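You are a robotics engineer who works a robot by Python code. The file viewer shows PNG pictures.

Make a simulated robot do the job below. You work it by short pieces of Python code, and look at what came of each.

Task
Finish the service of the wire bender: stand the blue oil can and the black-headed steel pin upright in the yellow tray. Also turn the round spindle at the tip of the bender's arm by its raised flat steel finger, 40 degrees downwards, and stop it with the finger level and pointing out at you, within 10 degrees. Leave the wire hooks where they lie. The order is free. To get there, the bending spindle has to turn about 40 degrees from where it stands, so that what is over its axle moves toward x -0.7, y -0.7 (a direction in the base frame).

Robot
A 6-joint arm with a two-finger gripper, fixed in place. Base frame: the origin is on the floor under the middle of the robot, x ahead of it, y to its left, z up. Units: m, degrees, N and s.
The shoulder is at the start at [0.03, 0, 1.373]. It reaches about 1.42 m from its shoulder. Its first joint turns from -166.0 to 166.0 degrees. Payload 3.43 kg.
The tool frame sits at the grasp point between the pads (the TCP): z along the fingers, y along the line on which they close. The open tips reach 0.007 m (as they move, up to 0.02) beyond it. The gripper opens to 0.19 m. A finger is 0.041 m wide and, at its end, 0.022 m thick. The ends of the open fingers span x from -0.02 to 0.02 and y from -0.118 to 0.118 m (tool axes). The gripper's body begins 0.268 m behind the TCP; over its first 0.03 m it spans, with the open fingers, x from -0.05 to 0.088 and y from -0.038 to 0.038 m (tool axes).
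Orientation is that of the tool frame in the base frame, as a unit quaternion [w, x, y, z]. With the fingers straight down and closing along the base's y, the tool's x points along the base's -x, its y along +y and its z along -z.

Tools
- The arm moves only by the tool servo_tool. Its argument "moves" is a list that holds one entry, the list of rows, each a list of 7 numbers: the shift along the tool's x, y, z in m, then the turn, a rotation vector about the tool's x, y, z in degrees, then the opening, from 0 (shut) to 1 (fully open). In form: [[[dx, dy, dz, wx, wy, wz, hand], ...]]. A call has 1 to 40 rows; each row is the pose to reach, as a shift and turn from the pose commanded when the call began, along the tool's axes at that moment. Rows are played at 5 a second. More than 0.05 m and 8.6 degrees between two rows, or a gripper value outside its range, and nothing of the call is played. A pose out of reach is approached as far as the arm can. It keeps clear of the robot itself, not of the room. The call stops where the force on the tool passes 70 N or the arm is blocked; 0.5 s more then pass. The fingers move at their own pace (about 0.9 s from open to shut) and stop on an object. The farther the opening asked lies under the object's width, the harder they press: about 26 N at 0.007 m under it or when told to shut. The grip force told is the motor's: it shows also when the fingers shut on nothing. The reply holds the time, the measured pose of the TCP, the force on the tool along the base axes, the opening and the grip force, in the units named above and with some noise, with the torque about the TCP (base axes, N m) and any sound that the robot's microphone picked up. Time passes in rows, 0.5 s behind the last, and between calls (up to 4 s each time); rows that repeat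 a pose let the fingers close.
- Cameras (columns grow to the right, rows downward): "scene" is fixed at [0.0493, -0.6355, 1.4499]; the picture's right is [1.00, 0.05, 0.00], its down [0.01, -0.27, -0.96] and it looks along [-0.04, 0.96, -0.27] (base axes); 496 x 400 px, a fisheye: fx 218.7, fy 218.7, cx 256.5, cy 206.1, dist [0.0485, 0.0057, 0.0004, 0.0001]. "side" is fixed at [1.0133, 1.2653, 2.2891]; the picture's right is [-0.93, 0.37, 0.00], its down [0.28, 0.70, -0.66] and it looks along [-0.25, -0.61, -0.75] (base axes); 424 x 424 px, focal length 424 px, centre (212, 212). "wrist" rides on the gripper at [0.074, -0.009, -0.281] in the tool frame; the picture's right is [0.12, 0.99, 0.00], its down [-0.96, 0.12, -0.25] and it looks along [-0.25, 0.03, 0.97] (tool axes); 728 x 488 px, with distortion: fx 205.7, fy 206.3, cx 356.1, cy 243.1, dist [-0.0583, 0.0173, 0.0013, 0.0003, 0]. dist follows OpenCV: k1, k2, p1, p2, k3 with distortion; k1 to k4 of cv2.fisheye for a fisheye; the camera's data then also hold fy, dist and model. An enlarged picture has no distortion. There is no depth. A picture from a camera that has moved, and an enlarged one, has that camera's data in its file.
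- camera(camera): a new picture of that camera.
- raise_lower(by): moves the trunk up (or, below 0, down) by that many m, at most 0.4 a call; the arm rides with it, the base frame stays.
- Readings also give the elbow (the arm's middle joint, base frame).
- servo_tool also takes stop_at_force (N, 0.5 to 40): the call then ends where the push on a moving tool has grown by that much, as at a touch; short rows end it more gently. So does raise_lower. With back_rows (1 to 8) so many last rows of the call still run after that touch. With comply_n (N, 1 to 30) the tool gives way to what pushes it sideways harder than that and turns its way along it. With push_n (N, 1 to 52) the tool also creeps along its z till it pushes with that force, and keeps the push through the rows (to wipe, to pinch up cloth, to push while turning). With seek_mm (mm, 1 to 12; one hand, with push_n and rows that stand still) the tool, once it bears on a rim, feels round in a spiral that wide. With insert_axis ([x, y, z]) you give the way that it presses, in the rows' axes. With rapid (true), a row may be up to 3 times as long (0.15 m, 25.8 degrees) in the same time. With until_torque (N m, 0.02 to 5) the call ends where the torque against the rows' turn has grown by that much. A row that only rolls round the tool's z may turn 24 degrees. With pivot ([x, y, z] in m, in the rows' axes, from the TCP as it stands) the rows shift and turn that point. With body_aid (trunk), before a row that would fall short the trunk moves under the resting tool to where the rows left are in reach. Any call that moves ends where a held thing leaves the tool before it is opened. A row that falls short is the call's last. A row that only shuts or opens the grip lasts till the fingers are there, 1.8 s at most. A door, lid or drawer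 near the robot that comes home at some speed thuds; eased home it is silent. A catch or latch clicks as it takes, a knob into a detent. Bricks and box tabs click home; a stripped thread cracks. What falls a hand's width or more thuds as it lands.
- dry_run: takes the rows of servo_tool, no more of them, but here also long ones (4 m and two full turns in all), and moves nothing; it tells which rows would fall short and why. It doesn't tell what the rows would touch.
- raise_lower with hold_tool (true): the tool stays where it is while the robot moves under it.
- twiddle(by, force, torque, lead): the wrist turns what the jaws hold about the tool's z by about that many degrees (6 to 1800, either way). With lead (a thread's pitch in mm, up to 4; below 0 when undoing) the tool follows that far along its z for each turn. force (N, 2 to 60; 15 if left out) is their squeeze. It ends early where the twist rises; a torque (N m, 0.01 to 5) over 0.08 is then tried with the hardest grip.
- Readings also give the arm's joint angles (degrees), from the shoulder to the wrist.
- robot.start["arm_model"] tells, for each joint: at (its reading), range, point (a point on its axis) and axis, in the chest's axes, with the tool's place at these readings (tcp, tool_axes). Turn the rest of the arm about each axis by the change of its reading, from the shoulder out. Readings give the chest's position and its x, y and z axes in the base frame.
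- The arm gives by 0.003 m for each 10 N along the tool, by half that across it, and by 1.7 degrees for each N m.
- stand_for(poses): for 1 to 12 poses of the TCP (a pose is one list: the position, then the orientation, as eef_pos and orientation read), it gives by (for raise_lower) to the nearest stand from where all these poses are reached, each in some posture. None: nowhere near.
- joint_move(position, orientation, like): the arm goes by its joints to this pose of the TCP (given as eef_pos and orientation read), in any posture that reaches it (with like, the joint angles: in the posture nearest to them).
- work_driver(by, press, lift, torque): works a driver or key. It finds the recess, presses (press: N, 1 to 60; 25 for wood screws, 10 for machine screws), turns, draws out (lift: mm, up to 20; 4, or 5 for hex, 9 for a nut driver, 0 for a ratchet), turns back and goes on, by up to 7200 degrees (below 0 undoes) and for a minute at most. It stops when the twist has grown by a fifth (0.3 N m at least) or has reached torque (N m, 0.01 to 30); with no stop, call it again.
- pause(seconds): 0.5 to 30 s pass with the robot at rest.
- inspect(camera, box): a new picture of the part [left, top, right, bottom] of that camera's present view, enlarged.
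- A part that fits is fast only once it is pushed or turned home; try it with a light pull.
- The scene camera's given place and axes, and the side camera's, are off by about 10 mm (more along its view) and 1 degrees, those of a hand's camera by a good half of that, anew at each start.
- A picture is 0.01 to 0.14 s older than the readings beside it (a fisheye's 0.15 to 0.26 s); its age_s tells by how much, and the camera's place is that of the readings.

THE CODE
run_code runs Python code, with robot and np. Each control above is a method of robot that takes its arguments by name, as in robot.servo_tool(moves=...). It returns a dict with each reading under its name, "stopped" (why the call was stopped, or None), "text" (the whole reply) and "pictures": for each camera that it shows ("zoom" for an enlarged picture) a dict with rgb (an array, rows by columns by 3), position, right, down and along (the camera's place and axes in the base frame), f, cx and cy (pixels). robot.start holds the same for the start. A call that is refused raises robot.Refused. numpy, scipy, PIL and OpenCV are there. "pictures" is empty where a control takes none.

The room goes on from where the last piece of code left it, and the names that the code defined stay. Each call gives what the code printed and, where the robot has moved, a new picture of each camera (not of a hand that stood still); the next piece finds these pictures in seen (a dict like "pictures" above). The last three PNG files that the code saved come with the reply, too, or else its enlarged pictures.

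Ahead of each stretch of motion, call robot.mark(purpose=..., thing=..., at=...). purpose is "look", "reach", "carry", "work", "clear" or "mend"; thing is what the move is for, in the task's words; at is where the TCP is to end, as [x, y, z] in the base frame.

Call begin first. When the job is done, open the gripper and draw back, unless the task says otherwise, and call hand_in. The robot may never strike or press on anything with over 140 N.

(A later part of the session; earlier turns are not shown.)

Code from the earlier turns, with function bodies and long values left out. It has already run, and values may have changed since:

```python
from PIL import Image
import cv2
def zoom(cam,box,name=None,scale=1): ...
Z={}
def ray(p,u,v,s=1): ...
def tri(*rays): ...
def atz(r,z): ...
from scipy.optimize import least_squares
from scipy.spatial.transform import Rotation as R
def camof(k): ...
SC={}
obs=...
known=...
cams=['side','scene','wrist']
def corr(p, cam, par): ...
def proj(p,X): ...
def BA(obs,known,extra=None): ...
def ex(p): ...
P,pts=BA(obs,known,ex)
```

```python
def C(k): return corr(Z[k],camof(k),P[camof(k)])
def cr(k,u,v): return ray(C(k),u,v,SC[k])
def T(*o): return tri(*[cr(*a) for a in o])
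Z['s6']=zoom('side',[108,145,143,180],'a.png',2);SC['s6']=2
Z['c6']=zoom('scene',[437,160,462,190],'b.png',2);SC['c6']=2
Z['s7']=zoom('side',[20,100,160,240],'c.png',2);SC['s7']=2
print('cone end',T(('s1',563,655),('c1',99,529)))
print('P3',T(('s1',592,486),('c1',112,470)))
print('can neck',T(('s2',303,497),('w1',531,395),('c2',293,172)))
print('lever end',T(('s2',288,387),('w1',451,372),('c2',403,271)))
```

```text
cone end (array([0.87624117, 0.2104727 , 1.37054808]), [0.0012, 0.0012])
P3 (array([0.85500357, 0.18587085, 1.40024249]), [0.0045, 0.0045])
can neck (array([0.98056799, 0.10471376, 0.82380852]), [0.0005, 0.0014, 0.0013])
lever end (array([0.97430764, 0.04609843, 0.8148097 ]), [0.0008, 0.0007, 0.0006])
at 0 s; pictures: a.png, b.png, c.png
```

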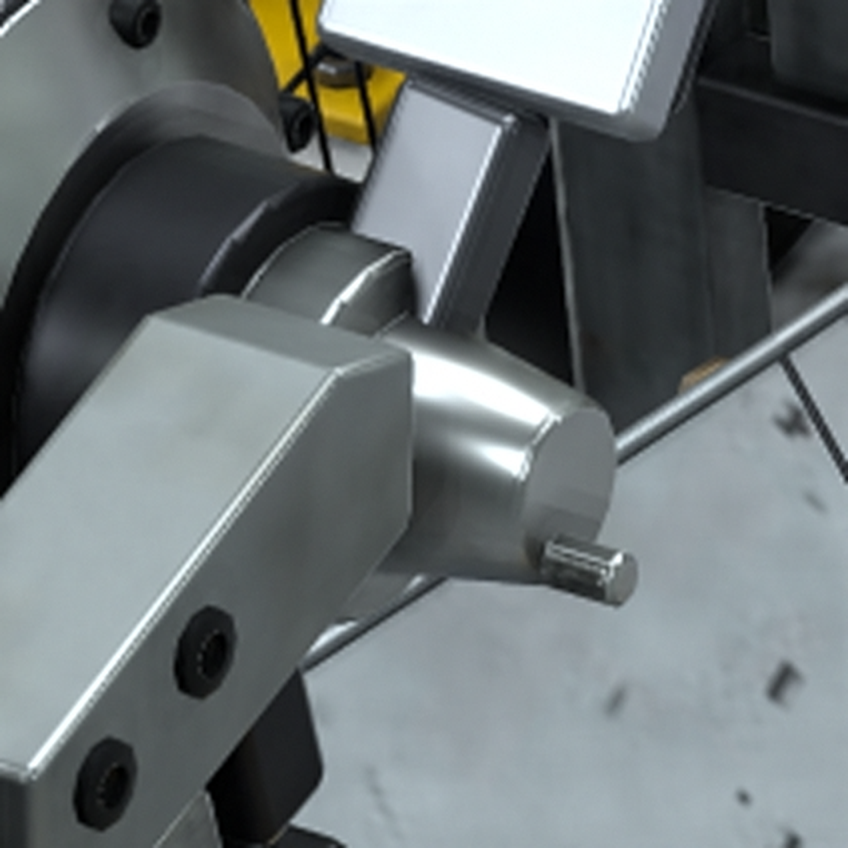

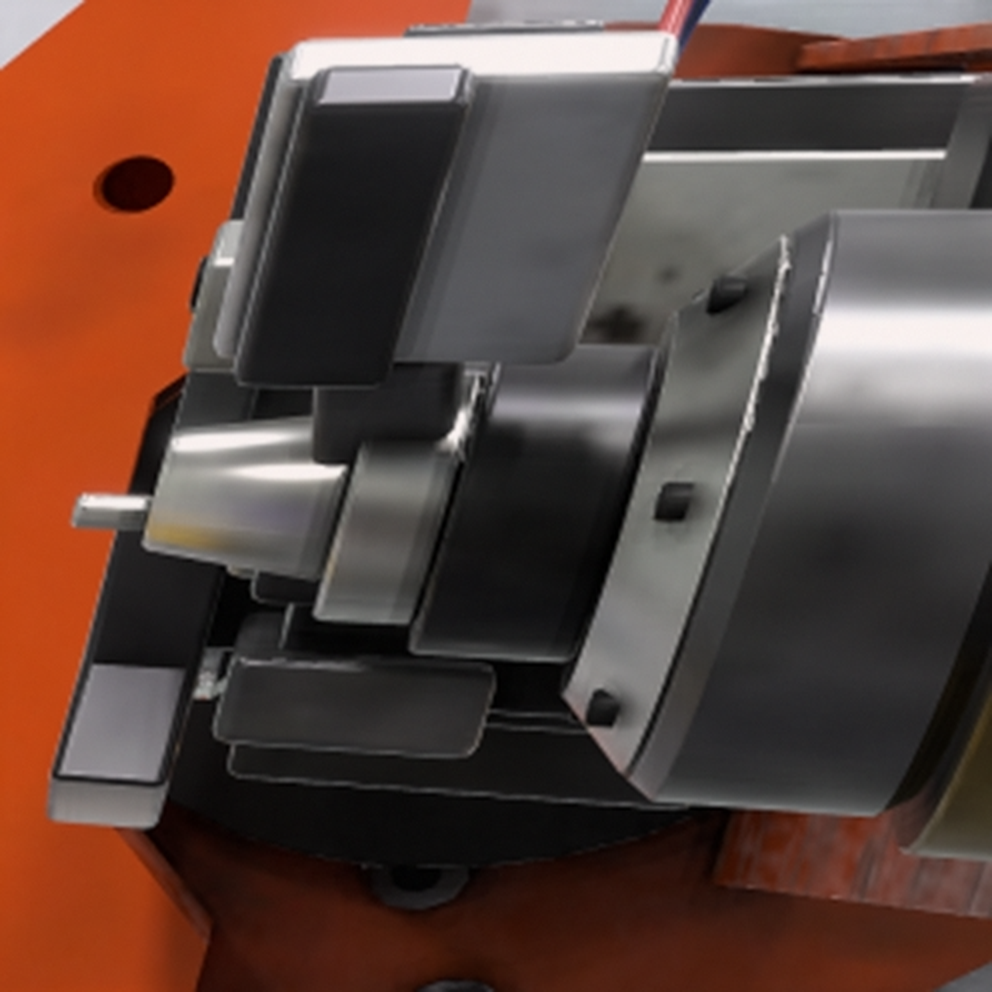

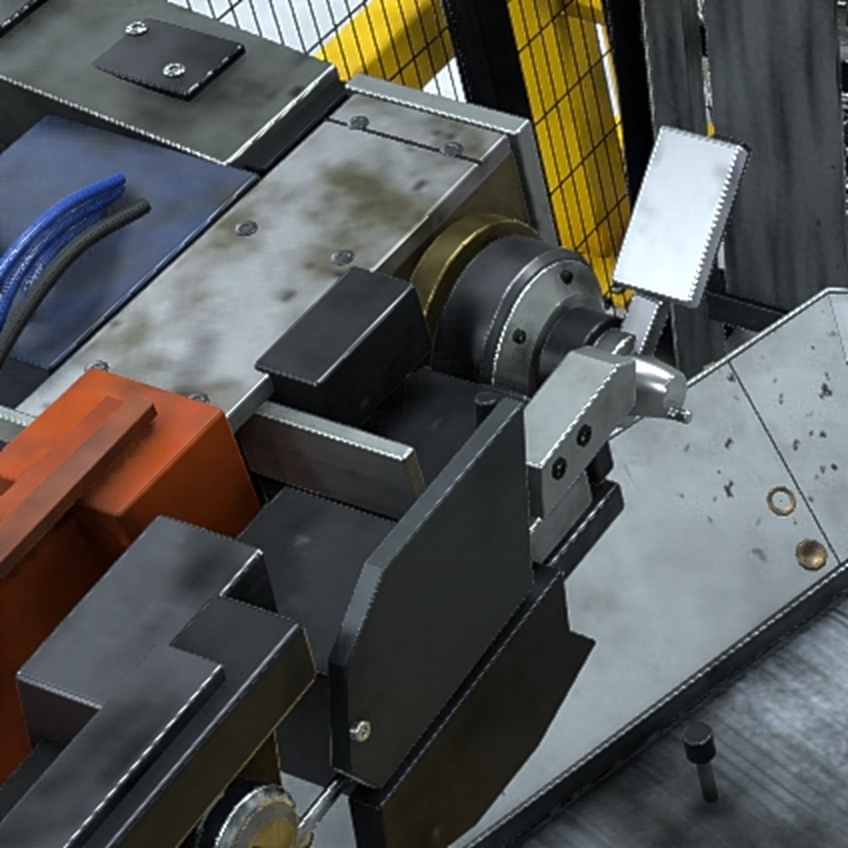

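```python
O,e=T(('s6',568,485),('c6',163,490));print('cone end',O,e)
av=np.array([-1,1,0])/2**.5; hv=np.array([-1,-1,0])/2**.5; zv=np.array([0,0,1.])
def loc(X): d=X-O; return np.round([d@av,d@hv,d@zv],4)
def ata(r,a):
    o,d=r; t=(a-(o-O)@av)/(d@av); return o+t*d
print('P1',loc(pts['P1']),'P2',loc(pts['P2']))
a1=loc(pts['P1'])[0];a2=loc(pts['P2'])[0]
for n,(u,v,a) in dict(P1=(537,131,a1),P4=(438,443,a1),P2=(700,176,a2),P3=(592,486,a2)).items():
    print(n,loc(ata(cr('s1',u,v),a)))
print('P3 bottom',T(('s6',655,137),('c6',215,355)),loc(T(('s6',655,137),('c6',215,355))[0]))
for n,o in dict(bar_tipL=[('c6',315,105),('w5',497,200)],bar_tipR=[('c6',465,102),('w5',383,272)],pl_botL=[('c6',283,78),('w5',587,256)]).items():
    X,e=T(*o);print(n,loc(X),e)
```

```text
cone end [0.8778036  0.21292157 1.36974695] [0.0004, 0.0004]
P1 [-0.051   0.0991  0.0915] P2 [-0.0034  0.0989  0.0912]
P1 [-0.051   0.0978  0.0926]
P4 [-0.051   0.0308  0.0366]
P2 [-0.0034  0.101   0.0897]
P3 [-0.0034  0.0306  0.0375]
P3 bottom (array([0.85414043, 0.18489024, 1.40021538]), [0.0006, 0.0006]) [-0.0031  0.0366  0.0305]
bar_tipL [-0.008   0.1183  0.08  ] [0.0, 0.0]
bar_tipR [-0.0273  0.1175  0.0801] [0.0002, 0.0002]
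pl_botL [-0.0029  0.1074  0.0851] [0.0001, 0.0001]
at 0 s; pictures: none, as the robot has not moved
```

```python
def draw(p,lines,name,s=2,col=(255,0,0)):
    im=cv2.resize(p['rgb'],None,fx=s,fy=s,interpolation=cv2.INTER_CUBIC).copy()
    for L in lines:
        q=np.array([proj(p,X)*s for X in L])
        cv2.polylines(im,[np.round((q-0.5)*16).astype(np.int32)],False,col,1,cv2.LINE_AA,4)
    Image.fromarray(im).save(name)
def circ(c,r,u=(1,0,0),v=(0,1,0)):
    return [np.array(c)+r*(np.cos(t)*np.array(u)+np.sin(t)*np.array(v)) for t in np.linspace(0,2*np.pi,49)]
cx,cy=0.9806,0.1047
L=[circ((cx,cy,0.697),0.041),circ((cx,cy,0.765),0.041),circ((cx,cy,0.80),0.02),circ((0.8722,-0.0808,0.697),0.006),circ((0.8722,-0.0808,0.775),0.012),circ((0.8722,-0.0808,0.752),0.012)]
draw(C('s2'),L,'a.png');draw(C('c2'),L,'b.png');draw(C('w1'),L,'c.png',1.5)
```

```text
at 0 s; pictures: a.png, b.png, c.png
```

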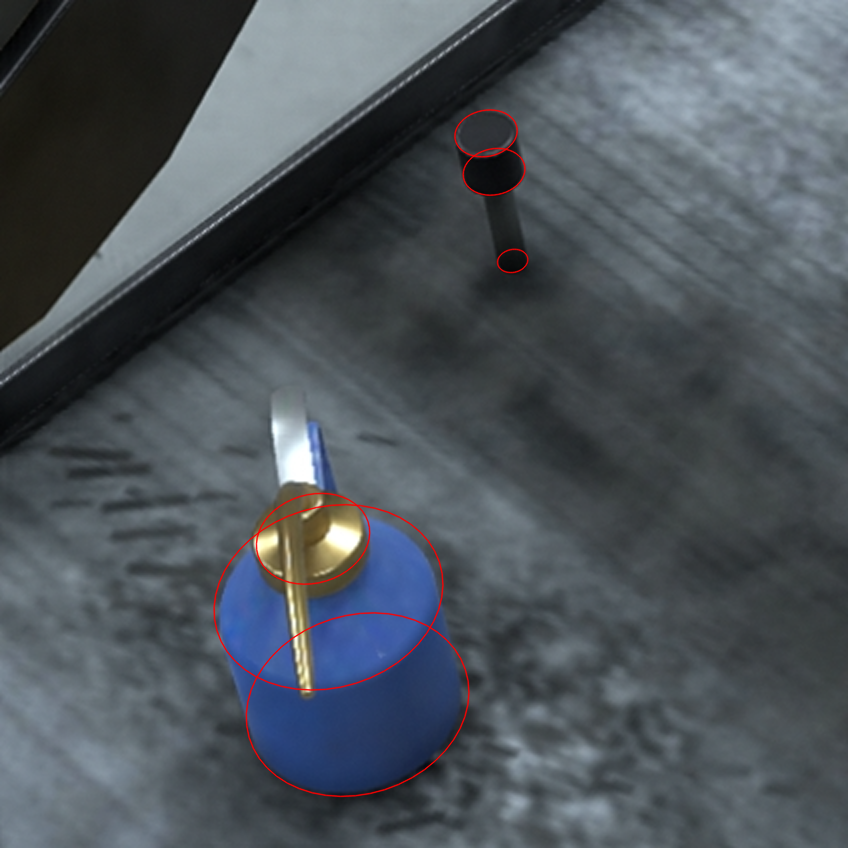

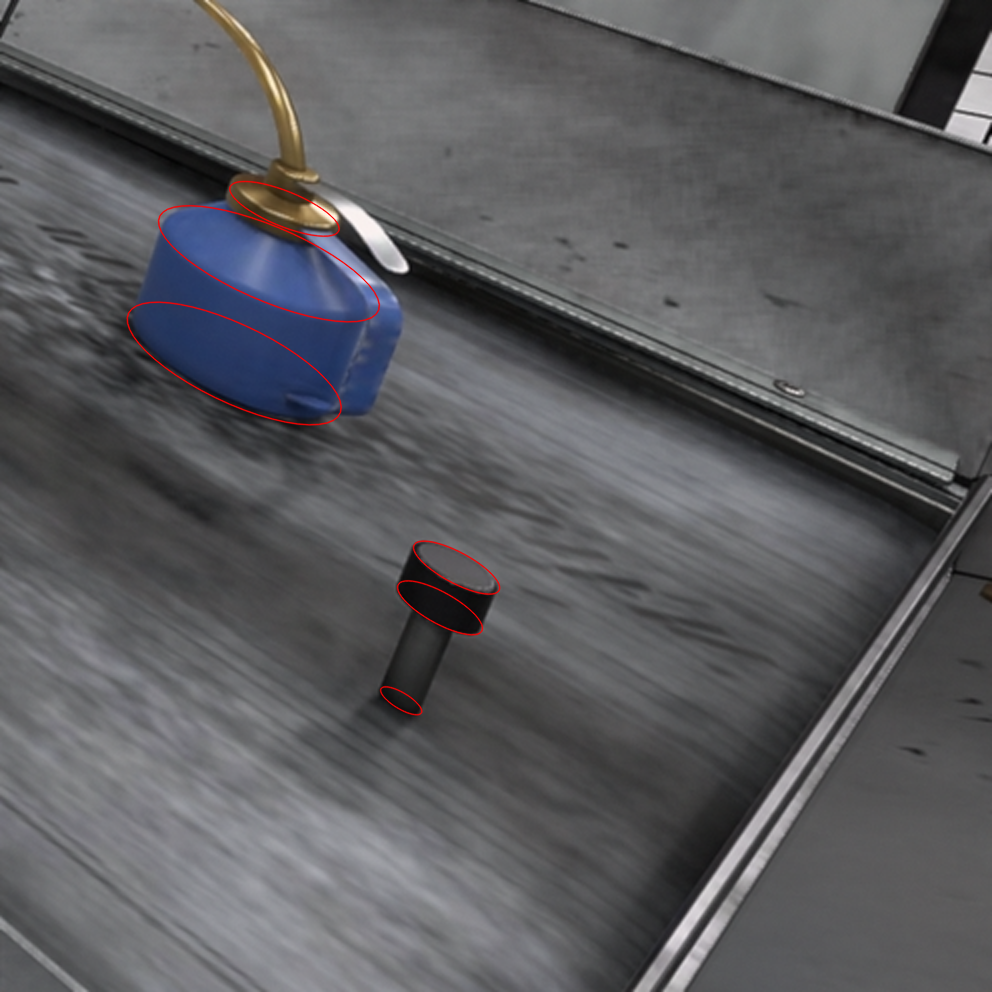

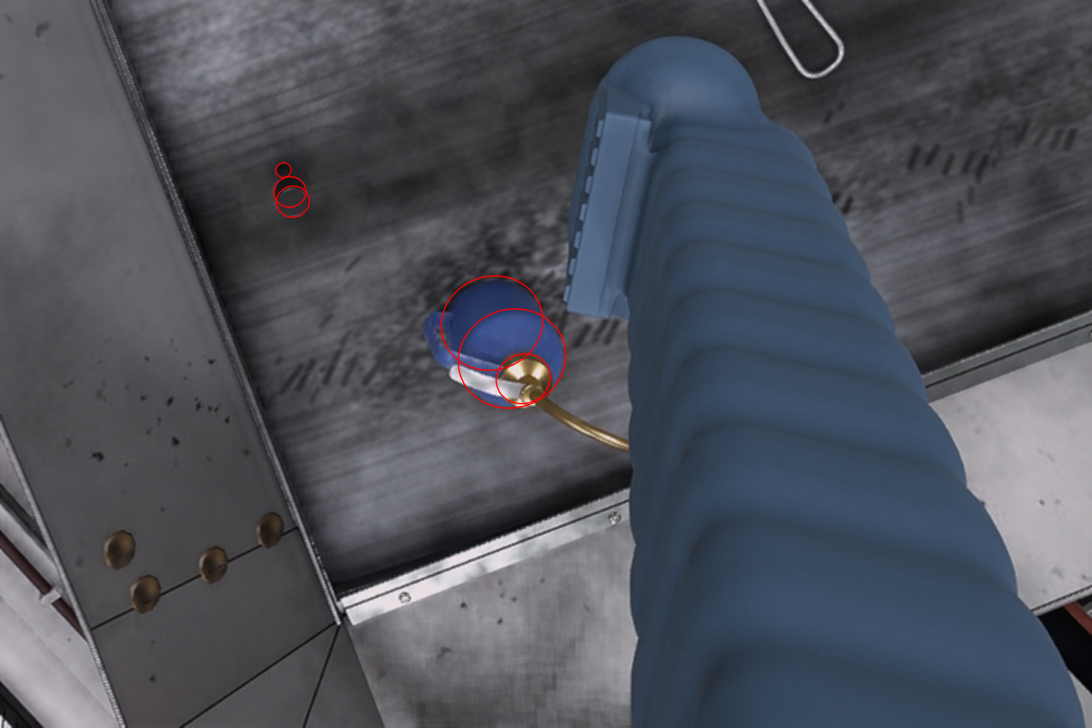

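```python
Z['c7']=zoom('scene',[410,130,496,225],'a.png',2);SC['c7']=2
Z['w6']=zoom('wrist',[300,340,480,488],'b.png',1.5);SC['w6']=1.5
Z['c8']=zoom('scene',[200,0,400,200],'c.png',2);SC['c8']=2
```

```text
at 0 s; pictures: a.png, b.png, c.png
```

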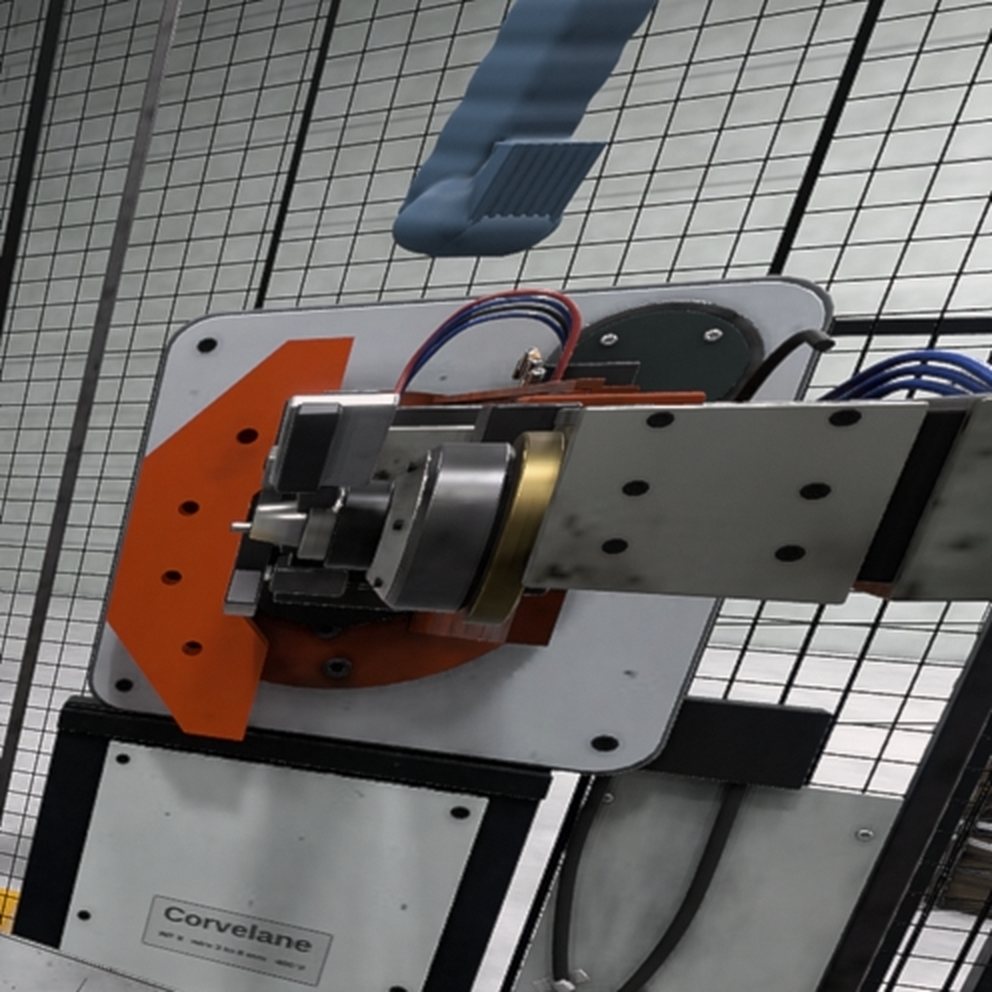

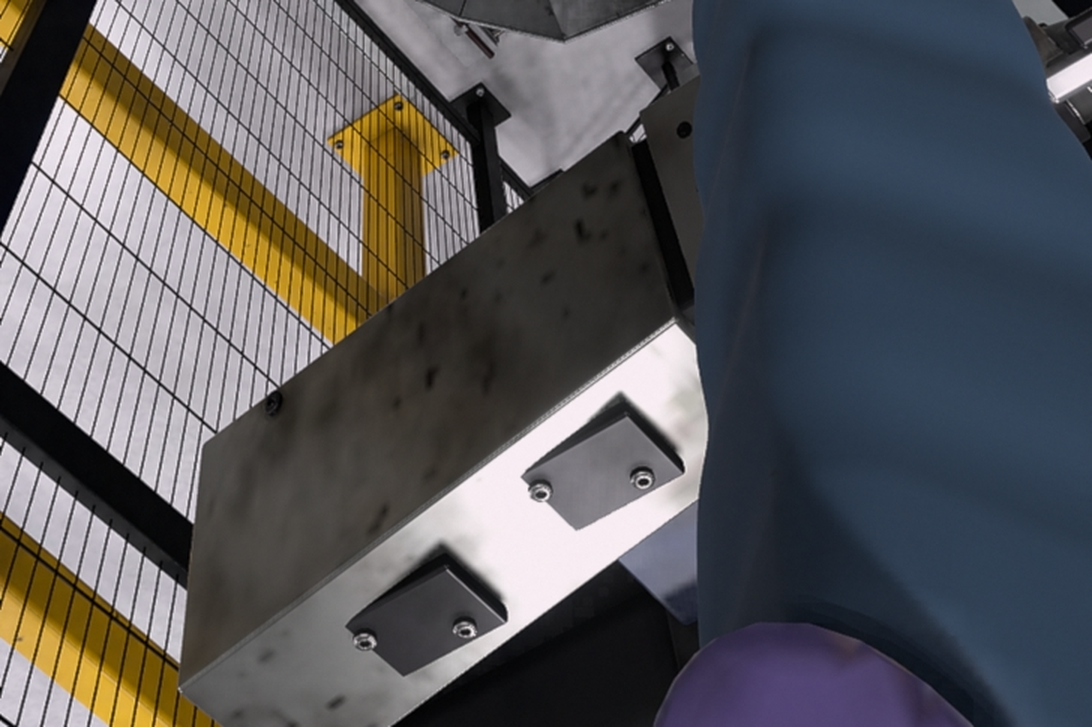

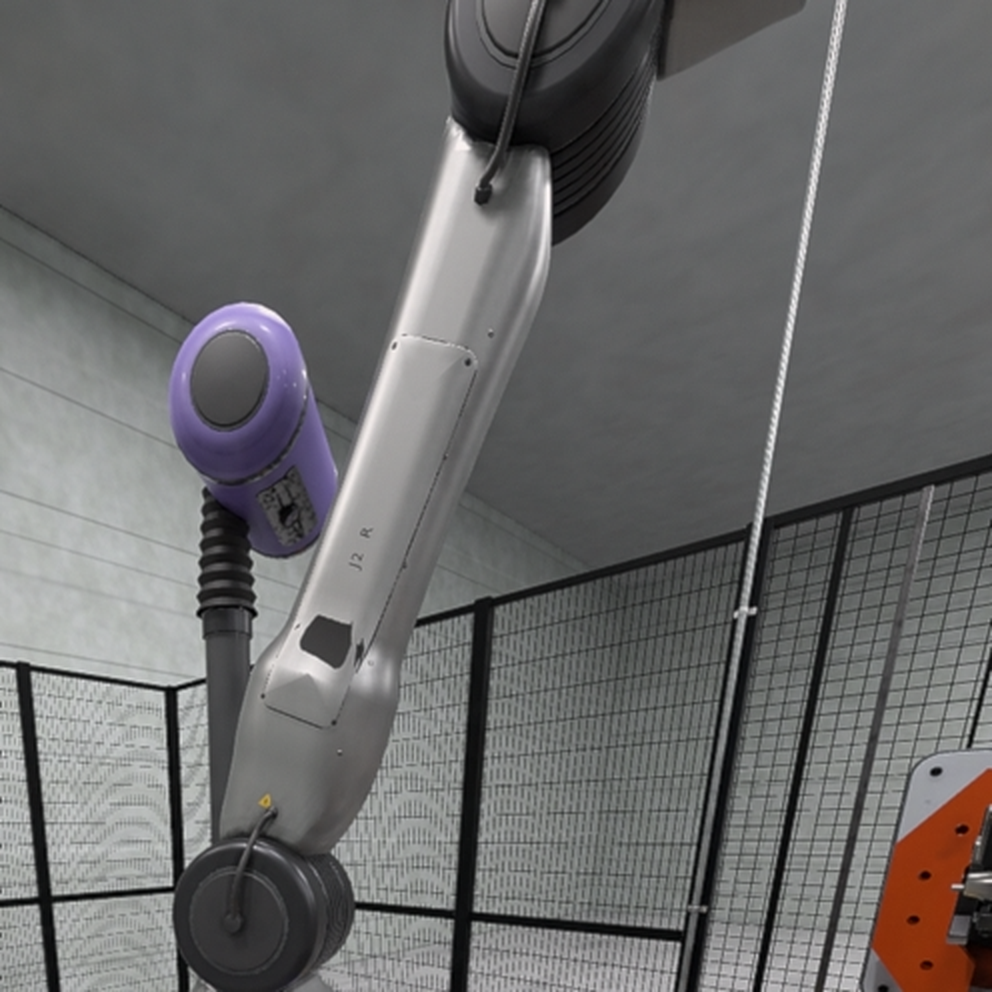

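```python
AM=robot.start['arm_model']
def fk(q,chestz=1.3707):
    Tm=np.eye(4);ptsj=[]
    for i in range(7):
        ax=np.array(AM['axis'][i]);pt=np.array(AM['point'][i])
        ptsj.append((Tm@np.r_[pt,1])[:3])
        if np.linalg.norm(ax)<0.5: continue
        Rm=R.from_rotvec(ax/np.linalg.norm(ax)*np.radians(q[i]-AM['at'][i])).as_matrix()
        M=np.eye(4);M[:3,:3]=Rm;M[:3,3]=pt-Rm@pt
        Tm=Tm@M
    off=np.array([0.0013,-0.0009,chestz])
    p=(Tm@np.r_[AM['tcp'],1])[:3]+off
    Rt=Tm[:3,:3]@np.array(AM['tool_axes']).T
    return p,Rt,[x+off for x in ptsj]
def ik(p,Rt,q0,chestz=1.3707):
    idx=[0,1,3,4,5,6]
    def f(x):
        q=np.zeros(7);q[idx]=x
        pp,RR,_=fk(q,chestz)
        return np.r_[pp-p,0.3*R.from_matrix(RR@Rt.T).as_rotvec()]
    s=least_squares(f,np.array(q0)[idx]);q=np.zeros(7);q[idx]=s.x
    return q,np.linalg.norm(s.fun)
def ori(az,tilt):
    # fingers point down, tilted towards azimuth az; closing axis level
    a=np.radians(az);t=np.radians(tilt)
    z=np.array([np.cos(a)*np.sin(t),np.sin(a)*np.sin(t),-np.cos(t)])
    y=np.array([-np.sin(a),np.cos(a),0]);return np.array([np.cross(y,z),y,z]).T
def W(a,h,z): return O+a*av+h*hv+z*zv
# obstacles as boxes in the spindle's frame (a,h,z)
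boxes=[((-0.62,-0.12),(-0.5,0.075),(-0.075,0.08)),((-0.125,0.015),(-0.06,0.06),(-0.06,0.06)),((-0.053,0),(0,0.145),(-0.017,0.01)),((-0.2,0.06),(-0.8,-0.03),(-0.13,0.1))]
def dbox(X):
    l=np.array([(X-O)@av,(X-O)@hv,X[2]-O[2]])
    return min(np.linalg.norm([max(b[i][0]-l[i],0,l[i]-b[i][1]) for i in range(3)]) for b in boxes)
def clear(q,chestz):
    p,Rt,J=fk(q,chestz)
    segs={'upper':(J[1],J[3]),'fore':(J[4],J[5]),'elb':(J[3],J[4]),'hand':(J[5],p-0.26*Rt[:,2]),'cam':(p+Rt@[0.09,0,-0.28],p+Rt@[0.09,0,-0.32])}
    return {k:round(min(dbox(a+(b-a)*t) for t in np.linspace(0,1,12)),3) for k,(a,b) in segs.items()}
def gp(th,r=0.112,a=-0.027,t=0.0025):
    c,s=np.cos(np.radians(th)),np.sin(np.radians(th))
    return W(a,r*c-t*s,r*s+t*c)
q0=np.array(AM['at'])
for nm,p,Rt,cz in [('g0',gp(39.5),ori(45,0),1.37),('g0b',gp(39.5),ori(45,10),1.37),('g1',gp(0),ori(45,40),1.37),('g1',gp(0),ori(45,50),1.37)]+[(n,np.array(p),ori(az,t),cz) for cz in (1.37,1.2,1.1) for n,p,az,t in [('can',(0.9806,0.1047,0.742),60,40),('canup',(0.9806,0.1047,0.82),60,40),('tray',(0.45,0.65,0.745),75,40),('pin',(0.872,-0.081,0.765),20,40),('pinv',(0.872,-0.081,0.765),0,0),('pintray',(0.45,0.52,0.765),60,40)]]:
    q,e=ik(p,Rt,q0,cz);print(nm,cz,np.round(q),round(e,4),np.round(fk(q,cz)[2][3],2),clear(q,cz))
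print('housing',loc(T(('c7',925,402),('w6',672,318))[0]),T(('c7',925,402),('w6',672,318))[1])
print(loc(atz(cr('w6',178,690),1.44)),loc(atz(cr('w6',672,318),1.44)))
```

```text
g0 1.37 [ -9.  39.   0.  48.   0.  93. -36.] 0.0 [0.42 0.06 1.79] {'upper': np.float64(0.544), 'fore': np.float64(0.405), 'elb': np.float64(0.505), 'hand': np.float64(0.26), 'cam': np.float64(0.305)}
g0b 1.37 [ -6.  31.   0.  64.   6.  78. -40.] 0.0 [0.36 0.04 1.84] {'upper': np.float64(0.613), 'fore': np.float64(0.421), 'elb': np.float64(0.568), 'hand': np.float64(0.272), 'cam': np.float64(0.307)}
g1 1.37 [  7.  19.   0. 106.  51.  40. -88.] 0.0 [ 0.25 -0.03  1.9 ] {'upper': np.float64(0.695), 'fore': np.float64(0.389), 'elb': np.float64(0.632), 'hand': np.float64(0.234), 'cam': np.float64(0.262)}
g1 1.37 [  11.   19.    0.  114.   74.   41. -113.] 0.0 [ 0.25 -0.04  1.9 ] {'upper': np.float64(0.696), 'fore': np.float64(0.385), 'elb': np.float64(0.629), 'hand': np.float64(0.23), 'cam': np.float64(0.261)}
can 1.37 [   9.   82.    0.   68. -107.  -39.   49.] 0.0 [ 0.59 -0.09  1.41] {'upper': np.float64(0.269), 'fore': np.float64(0.213), 'elb': np.float64(0.213), 'hand': np.float64(0.3), 'cam': np.float64(0.414)}
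canup 1.37 [   9.   75.    0.   74. -109.  -39.   51.] 0.0 [ 0.59 -0.09  1.48] {'upper': np.float64(0.291), 'fore': np.float64(0.2), 'elb': np.float64(0.212), 'hand': np.float64(0.244), 'cam': np.float64(0.347)}
tray 1.37 [ -48.   73.    0.  117.  158.   49. -186.] 0.0 [0.4  0.42 1.49] {'upper': np.float64(0.476), 'fore': np.float64(0.468), 'elb': np.float64(0.468), 'hand': np.float64(0.52), 'cam': np.float64(0.578)}
pin 1.37 [ 16.  71.   0. 107. -38. -38.   2.] 0.0 [ 0.56 -0.16  1.51] {'upper': np.float64(0.363), 'fore': np.float64(0.315), 'elb': np.float64(0.315), 'hand': np.float64(0.412), 'cam': np.float64(0.511)}
pinv 1.37 [ 5. 72.  0. 72. -0. 36. -5.] 0.0 [ 0.58 -0.05  1.5 ] {'upper': np.float64(0.28), 'fore': np.float64(0.153), 'elb': np.float64(0.181), 'hand': np.float64(0.179), 'cam': np.float64(0.29)}
pintray 1.37 [-45.  74.   0. 133. -10. -66.  -7.] 0.0 [0.42 0.4  1.49] {'upper': np.float64(0.45), 'fore': np.float64(0.457), 'elb': np.float64(0.45), 'hand': np.float64(0.56), 'cam': np.float64(0.615)}
can 1.2 [   9.   67.    0.   78. -113.  -41.   56.] 0.0 [ 0.57 -0.08  1.39] {'upper': np.float64(0.285), 'fore': np.float64(0.225), 'elb': np.float64(0.225), 'hand': np.float64(0.3), 'cam': np.float64(0.414)}
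canup 1.2 [   9.   61.    0.   80. -117.  -42.   62.] 0.0 [ 0.54 -0.08  1.44] {'upper': np.float64(0.306), 'fore': np.float64(0.21), 'elb': np.float64(0.227), 'hand': np.float64(0.244), 'cam': np.float64(0.347)}
tray 1.2 [-48.  55.   0. 127. -26. -41.  -1.] 0.0 [0.36 0.37 1.49] {'upper': np.float64(0.503), 'fore': np.float64(0.484), 'elb': np.float64(0.484), 'hand': np.float64(0.52), 'cam': np.float64(0.578)}
pin 1.2 [ 16.  54.   0. 115. -46. -32.  12.] 0.0 [ 0.5  -0.14  1.5 ] {'upper': np.float64(0.388), 'fore': np.float64(0.332), 'elb': np.float64(0.335), 'hand': np.float64(0.412), 'cam': np.float64(0.511)}
pinv 1.2 [ 5. 59.  0. 76. -0. 44. -5.] 0.0 [ 0.54 -0.05  1.46] {'upper': np.float64(0.294), 'fore': np.float64(0.163), 'elb': np.float64(0.198), 'hand': np.float64(0.179), 'cam': np.float64(0.29)}
pintray 1.2 [-45.  53.   0. 143. -11. -56.  -5.] 0.0 [0.37 0.34 1.51] {'upper': np.float64(0.485), 'fore': np.float64(0.466), 'elb': np.float64(0.466), 'hand': np.float64(0.56), 'cam': np.float64(0.615)}
can 1.1 [   9.   59.    0.   80. -118.  -43.   63.] 0.0 [ 0.54 -0.08  1.36] {'upper': np.float64(0.305), 'fore': np.float64(0.239), 'elb': np.float64(0.24), 'hand': np.float64(0.3), 'cam': np.float64(0.414)}
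canup 1.1 [   9.   54.    0.   80.   57.   46. -110.] 0.0 [ 0.51 -0.07  1.4 ] {'upper': np.float64(0.324), 'fore': np.float64(0.221), 'elb': np.float64(0.241), 'hand': np.float64(0.244), 'cam': np.float64(0.347)}
tray 1.1 [ -48.   44.    0.  129.  148.   33. -174.] 0.0 [0.31 0.32 1.48] {'upper': np.float64(0.516), 'fore': np.float64(0.49), 'elb': np.float64(0.49), 'hand': np.float64(0.52), 'cam': np.float64(0.578)}
pin 1.1 [ 16.  45.   0. 116. -57. -27.  25.] 0.0 [ 0.45 -0.12  1.47] {'upper': np.float64(0.414), 'fore': np.float64(0.349), 'elb': np.float64(0.355), 'hand': np.float64(0.412), 'cam': np.float64(0.511)}
pinv 1.1 [ 5. 53.  0. 76.  0. 52. -5.] 0.0 [ 0.51 -0.05  1.41] {'upper': np.float64(0.311), 'fore': np.float64(0.173), 'elb': np.float64(0.213), 'hand': np.float64(0.179), 'cam': np.float64(0.29)}
pintray 1.1 [-45.  39.   0. 145. -14. -44.  -2.] 0.0 [0.31 0.28 1.52] {'upper': np.float64(0.516), 'fore': np.float64(0.484), 'elb': np.float64(0.484), 'hand': np.float64(0.56), 'cam': np.float64(0.615)}
housing [-0.2468  0.0905  0.0828] [0.0083, 0.0083]
[-0.6376  0.0179  0.0703] [-0.2622  0.0731  0.0703]
at 0 s; pictures: none, as the robot has not moved
```

```python
qs=np.array([5,72,0,72,0,36,-5.])
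def cl(q,cz): return {k:float(v) for k,v in clear(q,cz).items()}
for cz in (1.37,1.12):
  for n,p,az,t in [('can',(0.9806,0.1047,0.742),60,20),('canup',(0.9806,0.1047,0.81),60,20),('can',(0.9806,0.1047,0.742),60,30),('canup',(0.9806,0.1047,0.81),60,30),('can',(0.9806,0.1047,0.742),75,30),('canup',(0.9806,0.1047,0.81),75,30),('tray',(0.45,0.66,0.745),110,30),('tray',(0.45,0.66,0.745),105,20),('pin',(0.872,-0.081,0.765),20,0),('pinup',(0.872,-0.081,0.83),20,0),('pintray',(0.46,0.52,0.765),70,0)]:
    q,e=ik(np.array(p),ori(az,t),qs,cz);print(n,az,t,cz,np.round(q),round(e,4),np.round(fk(q,cz)[2][3],2),cl(q,cz))
```

```text
can 60 20 1.37 [  1.  79.   0.  61.  32.  34. -87.] 0.0 [ 0.6  -0.01  1.43] {'upper': 0.221, 'fore': 0.111, 'elb': 0.126, 'hand': 0.176, 'cam': 0.306}
canup 60 20 1.37 [  1.  74.   0.  65.  31.  36. -85.] 0.0 [ 0.59 -0.01  1.49] {'upper': 0.248, 'fore': 0.094, 'elb': 0.136, 'hand': 0.115, 'cam': 0.244}
can 60 30 1.37 [   5.   80.    0.   66.   55.   34. -112.] 0.0 [ 0.6  -0.05  1.43] {'upper': 0.245, 'fore': 0.163, 'elb': 0.168, 'hand': 0.233, 'cam': 0.358}
canup 60 30 1.37 [   5.   74.    0.   70.   53.   35. -109.] 0.0 [ 0.59 -0.05  1.49] {'upper': 0.27, 'fore': 0.149, 'elb': 0.173, 'hand': 0.18, 'cam': 0.298}
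can 75 30 1.37 [   6.   85.    0.   52.   42.   47. -111.] 0.0 [ 0.6  -0.06  1.38] {'upper': 0.246, 'fore': 0.175, 'elb': 0.176, 'hand': 0.222, 'cam': 0.348}
canup 75 30 1.37 [   6.   78.    0.   57.   42.   48. -111.] 0.0 [ 0.59 -0.06  1.44] {'upper': 0.257, 'fore': 0.158, 'elb': 0.172, 'hand': 0.166, 'cam': 0.286}
tray 110 30 1.37 [ -44.   71.    0.   99.   94.   27. -158.] 0.0 [0.43 0.38 1.52] {'upper': 0.441, 'fore': 0.392, 'elb': 0.404, 'hand': 0.408, 'cam': 0.448}
tray 105 20 1.37 [-49.  68.   0.  98. -99. -17.  45.] 0.0 [0.39 0.41 1.54] {'upper': 0.492, 'fore': 0.448, 'elb': 0.459, 'hand': 0.457, 'cam': 0.465}
pin 20 0 1.37 [  5.  72.   0.  72.  -0.  36. -25.] 0.0 [ 0.58 -0.05  1.5 ] {'upper': 0.28, 'fore': 0.153, 'elb': 0.181, 'hand': 0.179, 'cam': 0.303}
pinup 20 0 1.37 [  5.  67.   0.  74.  -0.  39. -25.] 0.0 [ 0.57 -0.05  1.55] {'upper': 0.314, 'fore': 0.146, 'elb': 0.206, 'hand': 0.146, 'cam': 0.262}
pintray 70 0 1.37 [-50.  63.   0. 103.   0.  14. -20.] 0.0 [0.37 0.41 1.59] {'upper': 0.52, 'fore': 0.467, 'elb': 0.48, 'hand': 0.469, 'cam': 0.481}
can 60 20 1.12 [  1.  60.   0.  69.  26.  44. -79.] 0.0 [ 0.55 -0.01  1.37] {'upper': 0.259, 'fore': 0.142, 'elb': 0.158, 'hand': 0.176, 'cam': 0.306}
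canup 60 20 1.12 [  1.  56.   0.  68.  24.  49. -76.] 0.0 [ 0.53 -0.01  1.4 ] {'upper': 0.276, 'fore': 0.114, 'elb': 0.164, 'hand': 0.115, 'cam': 0.244}
can 60 30 1.12 [  5.  59.   0.  76.  44.  40. -98.] 0.0 [ 0.54 -0.05  1.37] {'upper': 0.281, 'fore': 0.188, 'elb': 0.197, 'hand': 0.233, 'cam': 0.358}
canup 60 30 1.12 [  5.  55.   0.  75.  41.  44. -94.] 0.0 [ 0.52 -0.04  1.41] {'upper': 0.299, 'fore': 0.168, 'elb': 0.203, 'hand': 0.18, 'cam': 0.298}
can 75 30 1.12 [   6.   64.    0.   63.   38.   54. -104.] 0.0 [ 0.56 -0.06  1.33] {'upper': 0.273, 'fore': 0.196, 'elb': 0.199, 'hand': 0.222, 'cam': 0.348}
canup 75 30 1.12 [   6.   60.    0.   63.   36.   57. -101.] 0.0 [ 0.54 -0.06  1.37] {'upper': 0.284, 'fore': 0.165, 'elb': 0.194, 'hand': 0.166, 'cam': 0.286}
tray 110 30 1.12 [ -44.   48.    0.  107.   67.   30. -127.] 0.0 [0.36 0.31 1.47] {'upper': 0.473, 'fore': 0.401, 'elb': 0.437, 'hand': 0.408, 'cam': 0.448}
tray 105 20 1.12 [-49.  46.   0. 104.  43.  25. -95.] 0.0 [0.32 0.33 1.49] {'upper': 0.517, 'fore': 0.452, 'elb': 0.485, 'hand': 0.457, 'cam': 0.465}
pin 20 0 1.12 [  5.  54.   0.  76.   0.  50. -25.] 0.0 [ 0.52 -0.05  1.42] {'upper': 0.307, 'fore': 0.171, 'elb': 0.21, 'hand': 0.179, 'cam': 0.303}
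pinup 20 0 1.12 [  5.  50.   0.  75.   0.  55. -25.] 0.0 [ 0.49 -0.05  1.45] {'upper': 0.329, 'fore': 0.146, 'elb': 0.222, 'hand': 0.146, 'cam': 0.262}
pintray 70 0 1.12 [-50.  41.   0. 107.   0.  32. -20.] 0.0 [0.29 0.31 1.52] {'upper': 0.545, 'fore': 0.469, 'elb': 0.508, 'hand': 0.469, 'cam': 0.481}
at 0 s; pictures: none, as the robot has not moved
```

```python
from scipy.spatial.transform import Slerp
from scipy.interpolate import CubicSpline, PchipInterpolator
def q2R(q): return R.from_quat([q[1],q[2],q[3],q[0]]).as_matrix()
last=robot.start
cmd=[np.array(last['eef_pos']),q2R(last['orientation']),1.0]
def rows_of(poses):
    p0,R0,_=cmd
    return [[*map(float,R0.T@(p-p0)),*map(float,np.degrees(R.from_matrix(R0.T@Rt).as_rotvec())),float(o)] for p,Rt,o in poses]
def check(poses):
    pp,RR=cmd[0],cmd[1];m=0;a=0
    for p,Rt,o in poses:
        m=max(m,np.linalg.norm(p-pp));a=max(a,np.degrees(R.from_matrix(RR.T@Rt).magnitude()));pp,RR=p,Rt
    return len(poses),round(m,4),round(a,2)
def go(poses,**kw):
    global last,cmd
    last=robot.servo_tool(moves=[rows_of(poses)],**kw)
    if last['stopped'] is None: cmd=[np.array(poses[-1][0]),poses[-1][1],poses[-1][2]]
    else: cmd=[np.array(last['eef_pos']),q2R(last['orientation']),poses[-1][2]]
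    print(last['text'])
    print('err',np.round(np.array(last['eef_pos'])-poses[-1][0],4),np.round(np.degrees(R.from_matrix(q2R(last['orientation'])@poses[-1][1].T).as_rotvec()),2))
    return last
def ease(n): t=np.arange(1,n+1)/n; return 0.5-0.5*np.cos(np.pi*t)
def line(p1,R1,o1,n,frm=None):
    p0,R0,o0=frm or cmd
    sl=Slerp([0,1],R.from_matrix([R0,R1]))
    return [(p0+(np.array(p1)-p0)*s,sl(min(s,1)).as_matrix(),o0+(o1-o0)*s) for s in ease(n)]
pre=gp(39.5)+[0,0,0.07]
ps=line(pre,ori(45,0),0.45,15)
print(pre,check(ps))
print(robot.dry_run(moves=[rows_of(ps)])['text'])
robot.mark(purpose='reach',thing="the spindle's raised flat steel finger",at=gp(39.5).tolist())
r=go(ps)
```

```text
[0.83691037 0.13384457 1.51291677] (15, np.float64(0.0435), np.float64(4.7))
every row is in reach
t: 4.3
eef_pos: [0.8356, 0.1335, 1.5155]
orientation: [0.0, -0.38, 0.925, 0.002]
wrist_force: [-0.3, -1.1, 0.8]
torque: [0.02, -0.04, 0.02]
opening: 0.086
gripper_force: 0.0
joint angles: [-9.4, 42.5, 0.0, 30.3, 0.2, 107.2, -35.4]
elbow: [0.4458, 0.0677, 1.7642]
joints allow a turn about the tool's z of: [200.0, -130.0]
trunk travel left (down, up): [-0.35, 0.09]
chest position: [0.0014, -0.0009, 1.3707]
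chest axes: [[1.0, -0.0001, -0.0007], [0.0001, 1.0, 0.0], [0.0007, 0.0, 1.0]]
err [-0.0013 -0.0003  0.0026] [ 0.21  0.09 -0.33]
at 4 s; pictures: scene, wrist, side
```

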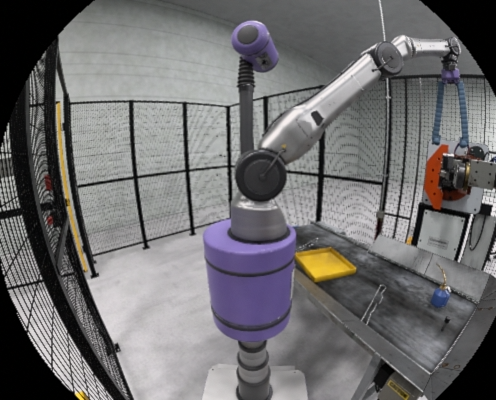

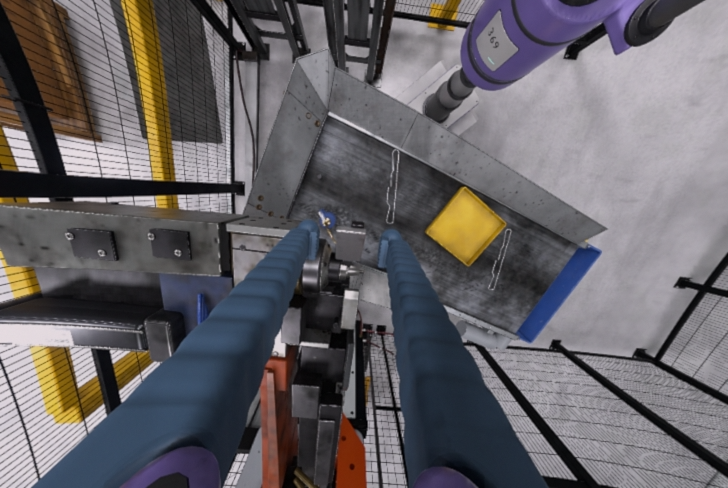

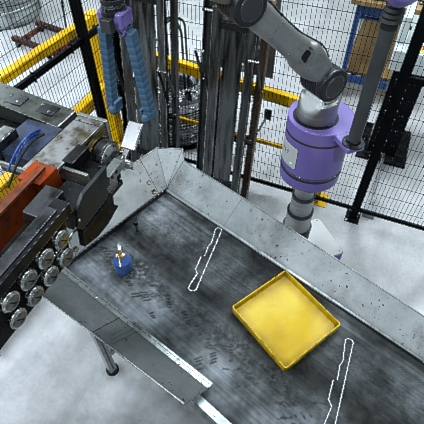

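```python
def fp(th,a,r,t):
    c,s=np.cos(np.radians(th)),np.sin(np.radians(th));return W(a,r*c-t*s,r*s+t*c)
def plate(th):
    L=[]
    for t in (0.0075,-0.0035):
        L.append([fp(th,a,r,t) for a,r in [(-0.003,0.047),(-0.003,0.137),(-0.051,0.137),(-0.051,0.047),(-0.003,0.047)]])
    L.append([W(0.02,0,0),W(-0.12,0,0)])
    return L
def tcpl(r):
    p=np.array(r['eef_pos']);Rt=q2R(r['orientation']);o=r['opening']/2
    return [[p+Rt@[x,s*o,z] for x,z in [(-.014,-.014),(-.014,.014),(.014,.014),(.014,-.014),(-.014,-.014)]] for s in (-1,1)]
def ZZ(k,cam,box):
    Z[k]=zoom(cam,box);SC[k]=1.5 if cam=='wrist' else 2;return C(k)
draw(ZZ('w7','wrist',[290,195,410,305]),plate(39.5)+tcpl(last),'a.png',1.5)
draw(ZZ('s8','side',[90,90,170,170]),plate(39.5)+tcpl(last),'b.png',2)
draw(ZZ('c9','scene',[425,125,480,190]),plate(39.5)+tcpl(last),'c.png',2)
```

```text
at 4 s; pictures: a.png, b.png, c.png
```

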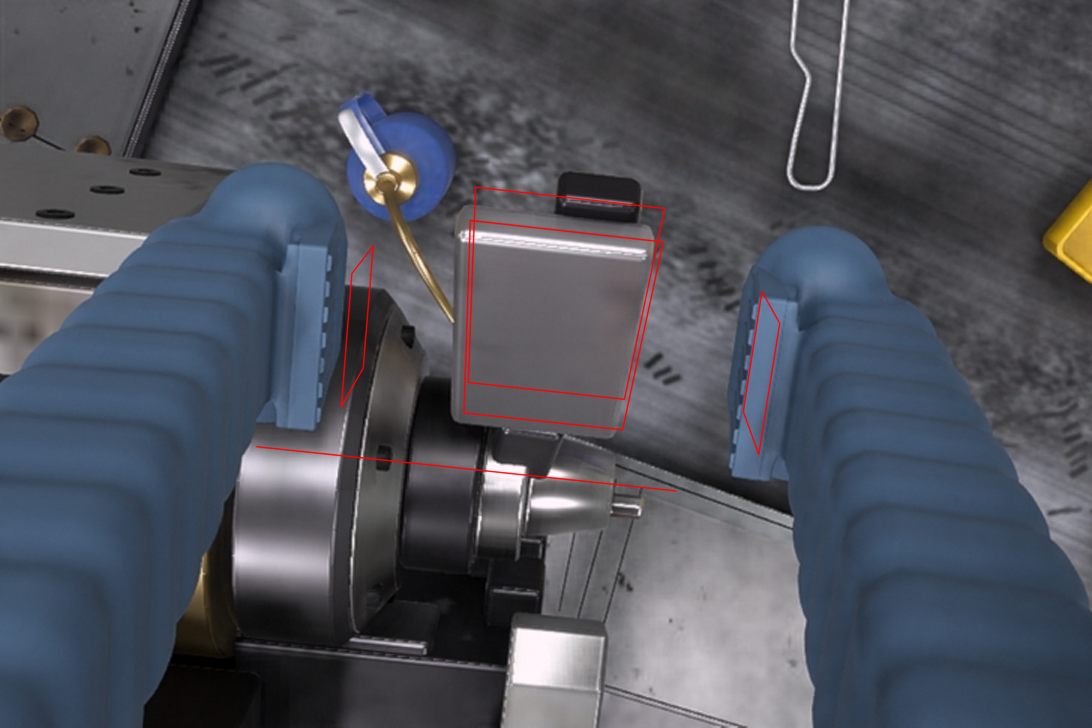

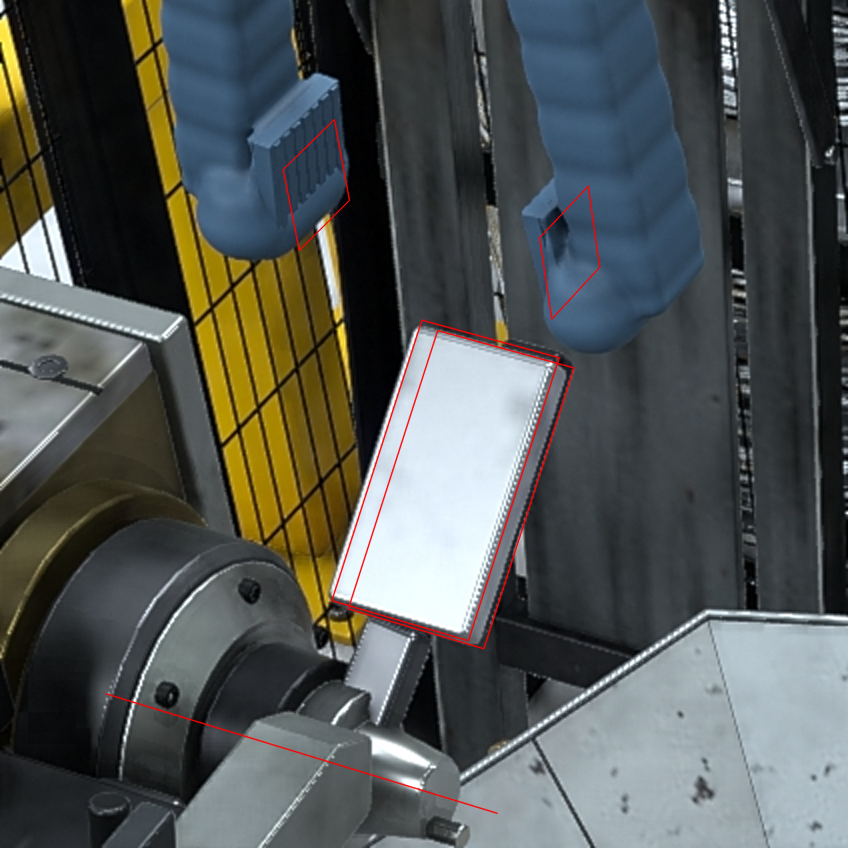

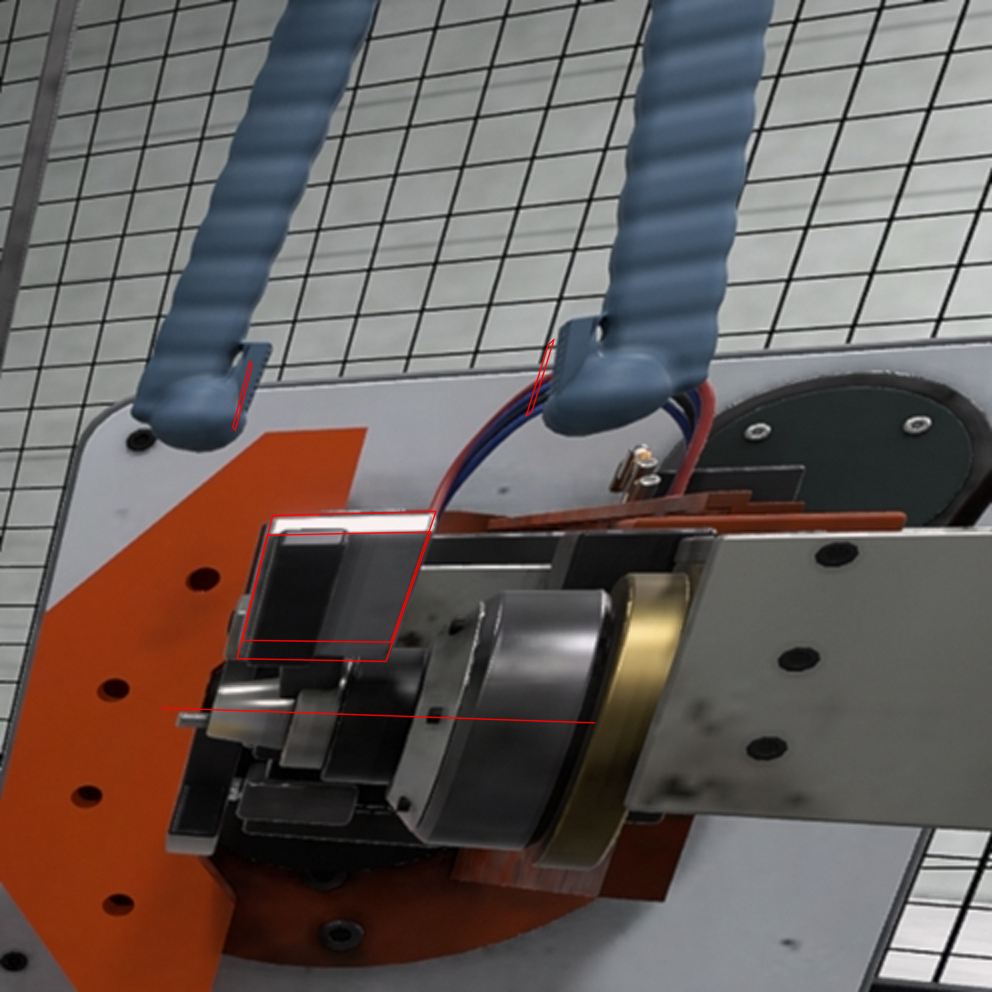

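```python
ZZ('w8','wrist',[415,175,525,300]);Image.fromarray(Z['w8']['rgb']).resize((1092,727),Image.LANCZOS).save('a.png')
ZZ('w9','wrist',[290,140,410,235]);Image.fromarray(Z['w9']['rgb']).resize((1092,727),Image.LANCZOS).save('b.png')
Image.fromarray(Z['w7']['rgb']).resize((1092,727),Image.LANCZOS).save('c.png')
pose1=(np.array(last['eef_pos']),q2R(last['orientation']),last['opening'])
print(Z['w8']['position'],Z['w8']['along'])
```

```text
[0.7893 0.0753 1.7954] [ 0.1528  0.196  -0.9687]
at 4 s; pictures: a.png, b.png, c.png
```

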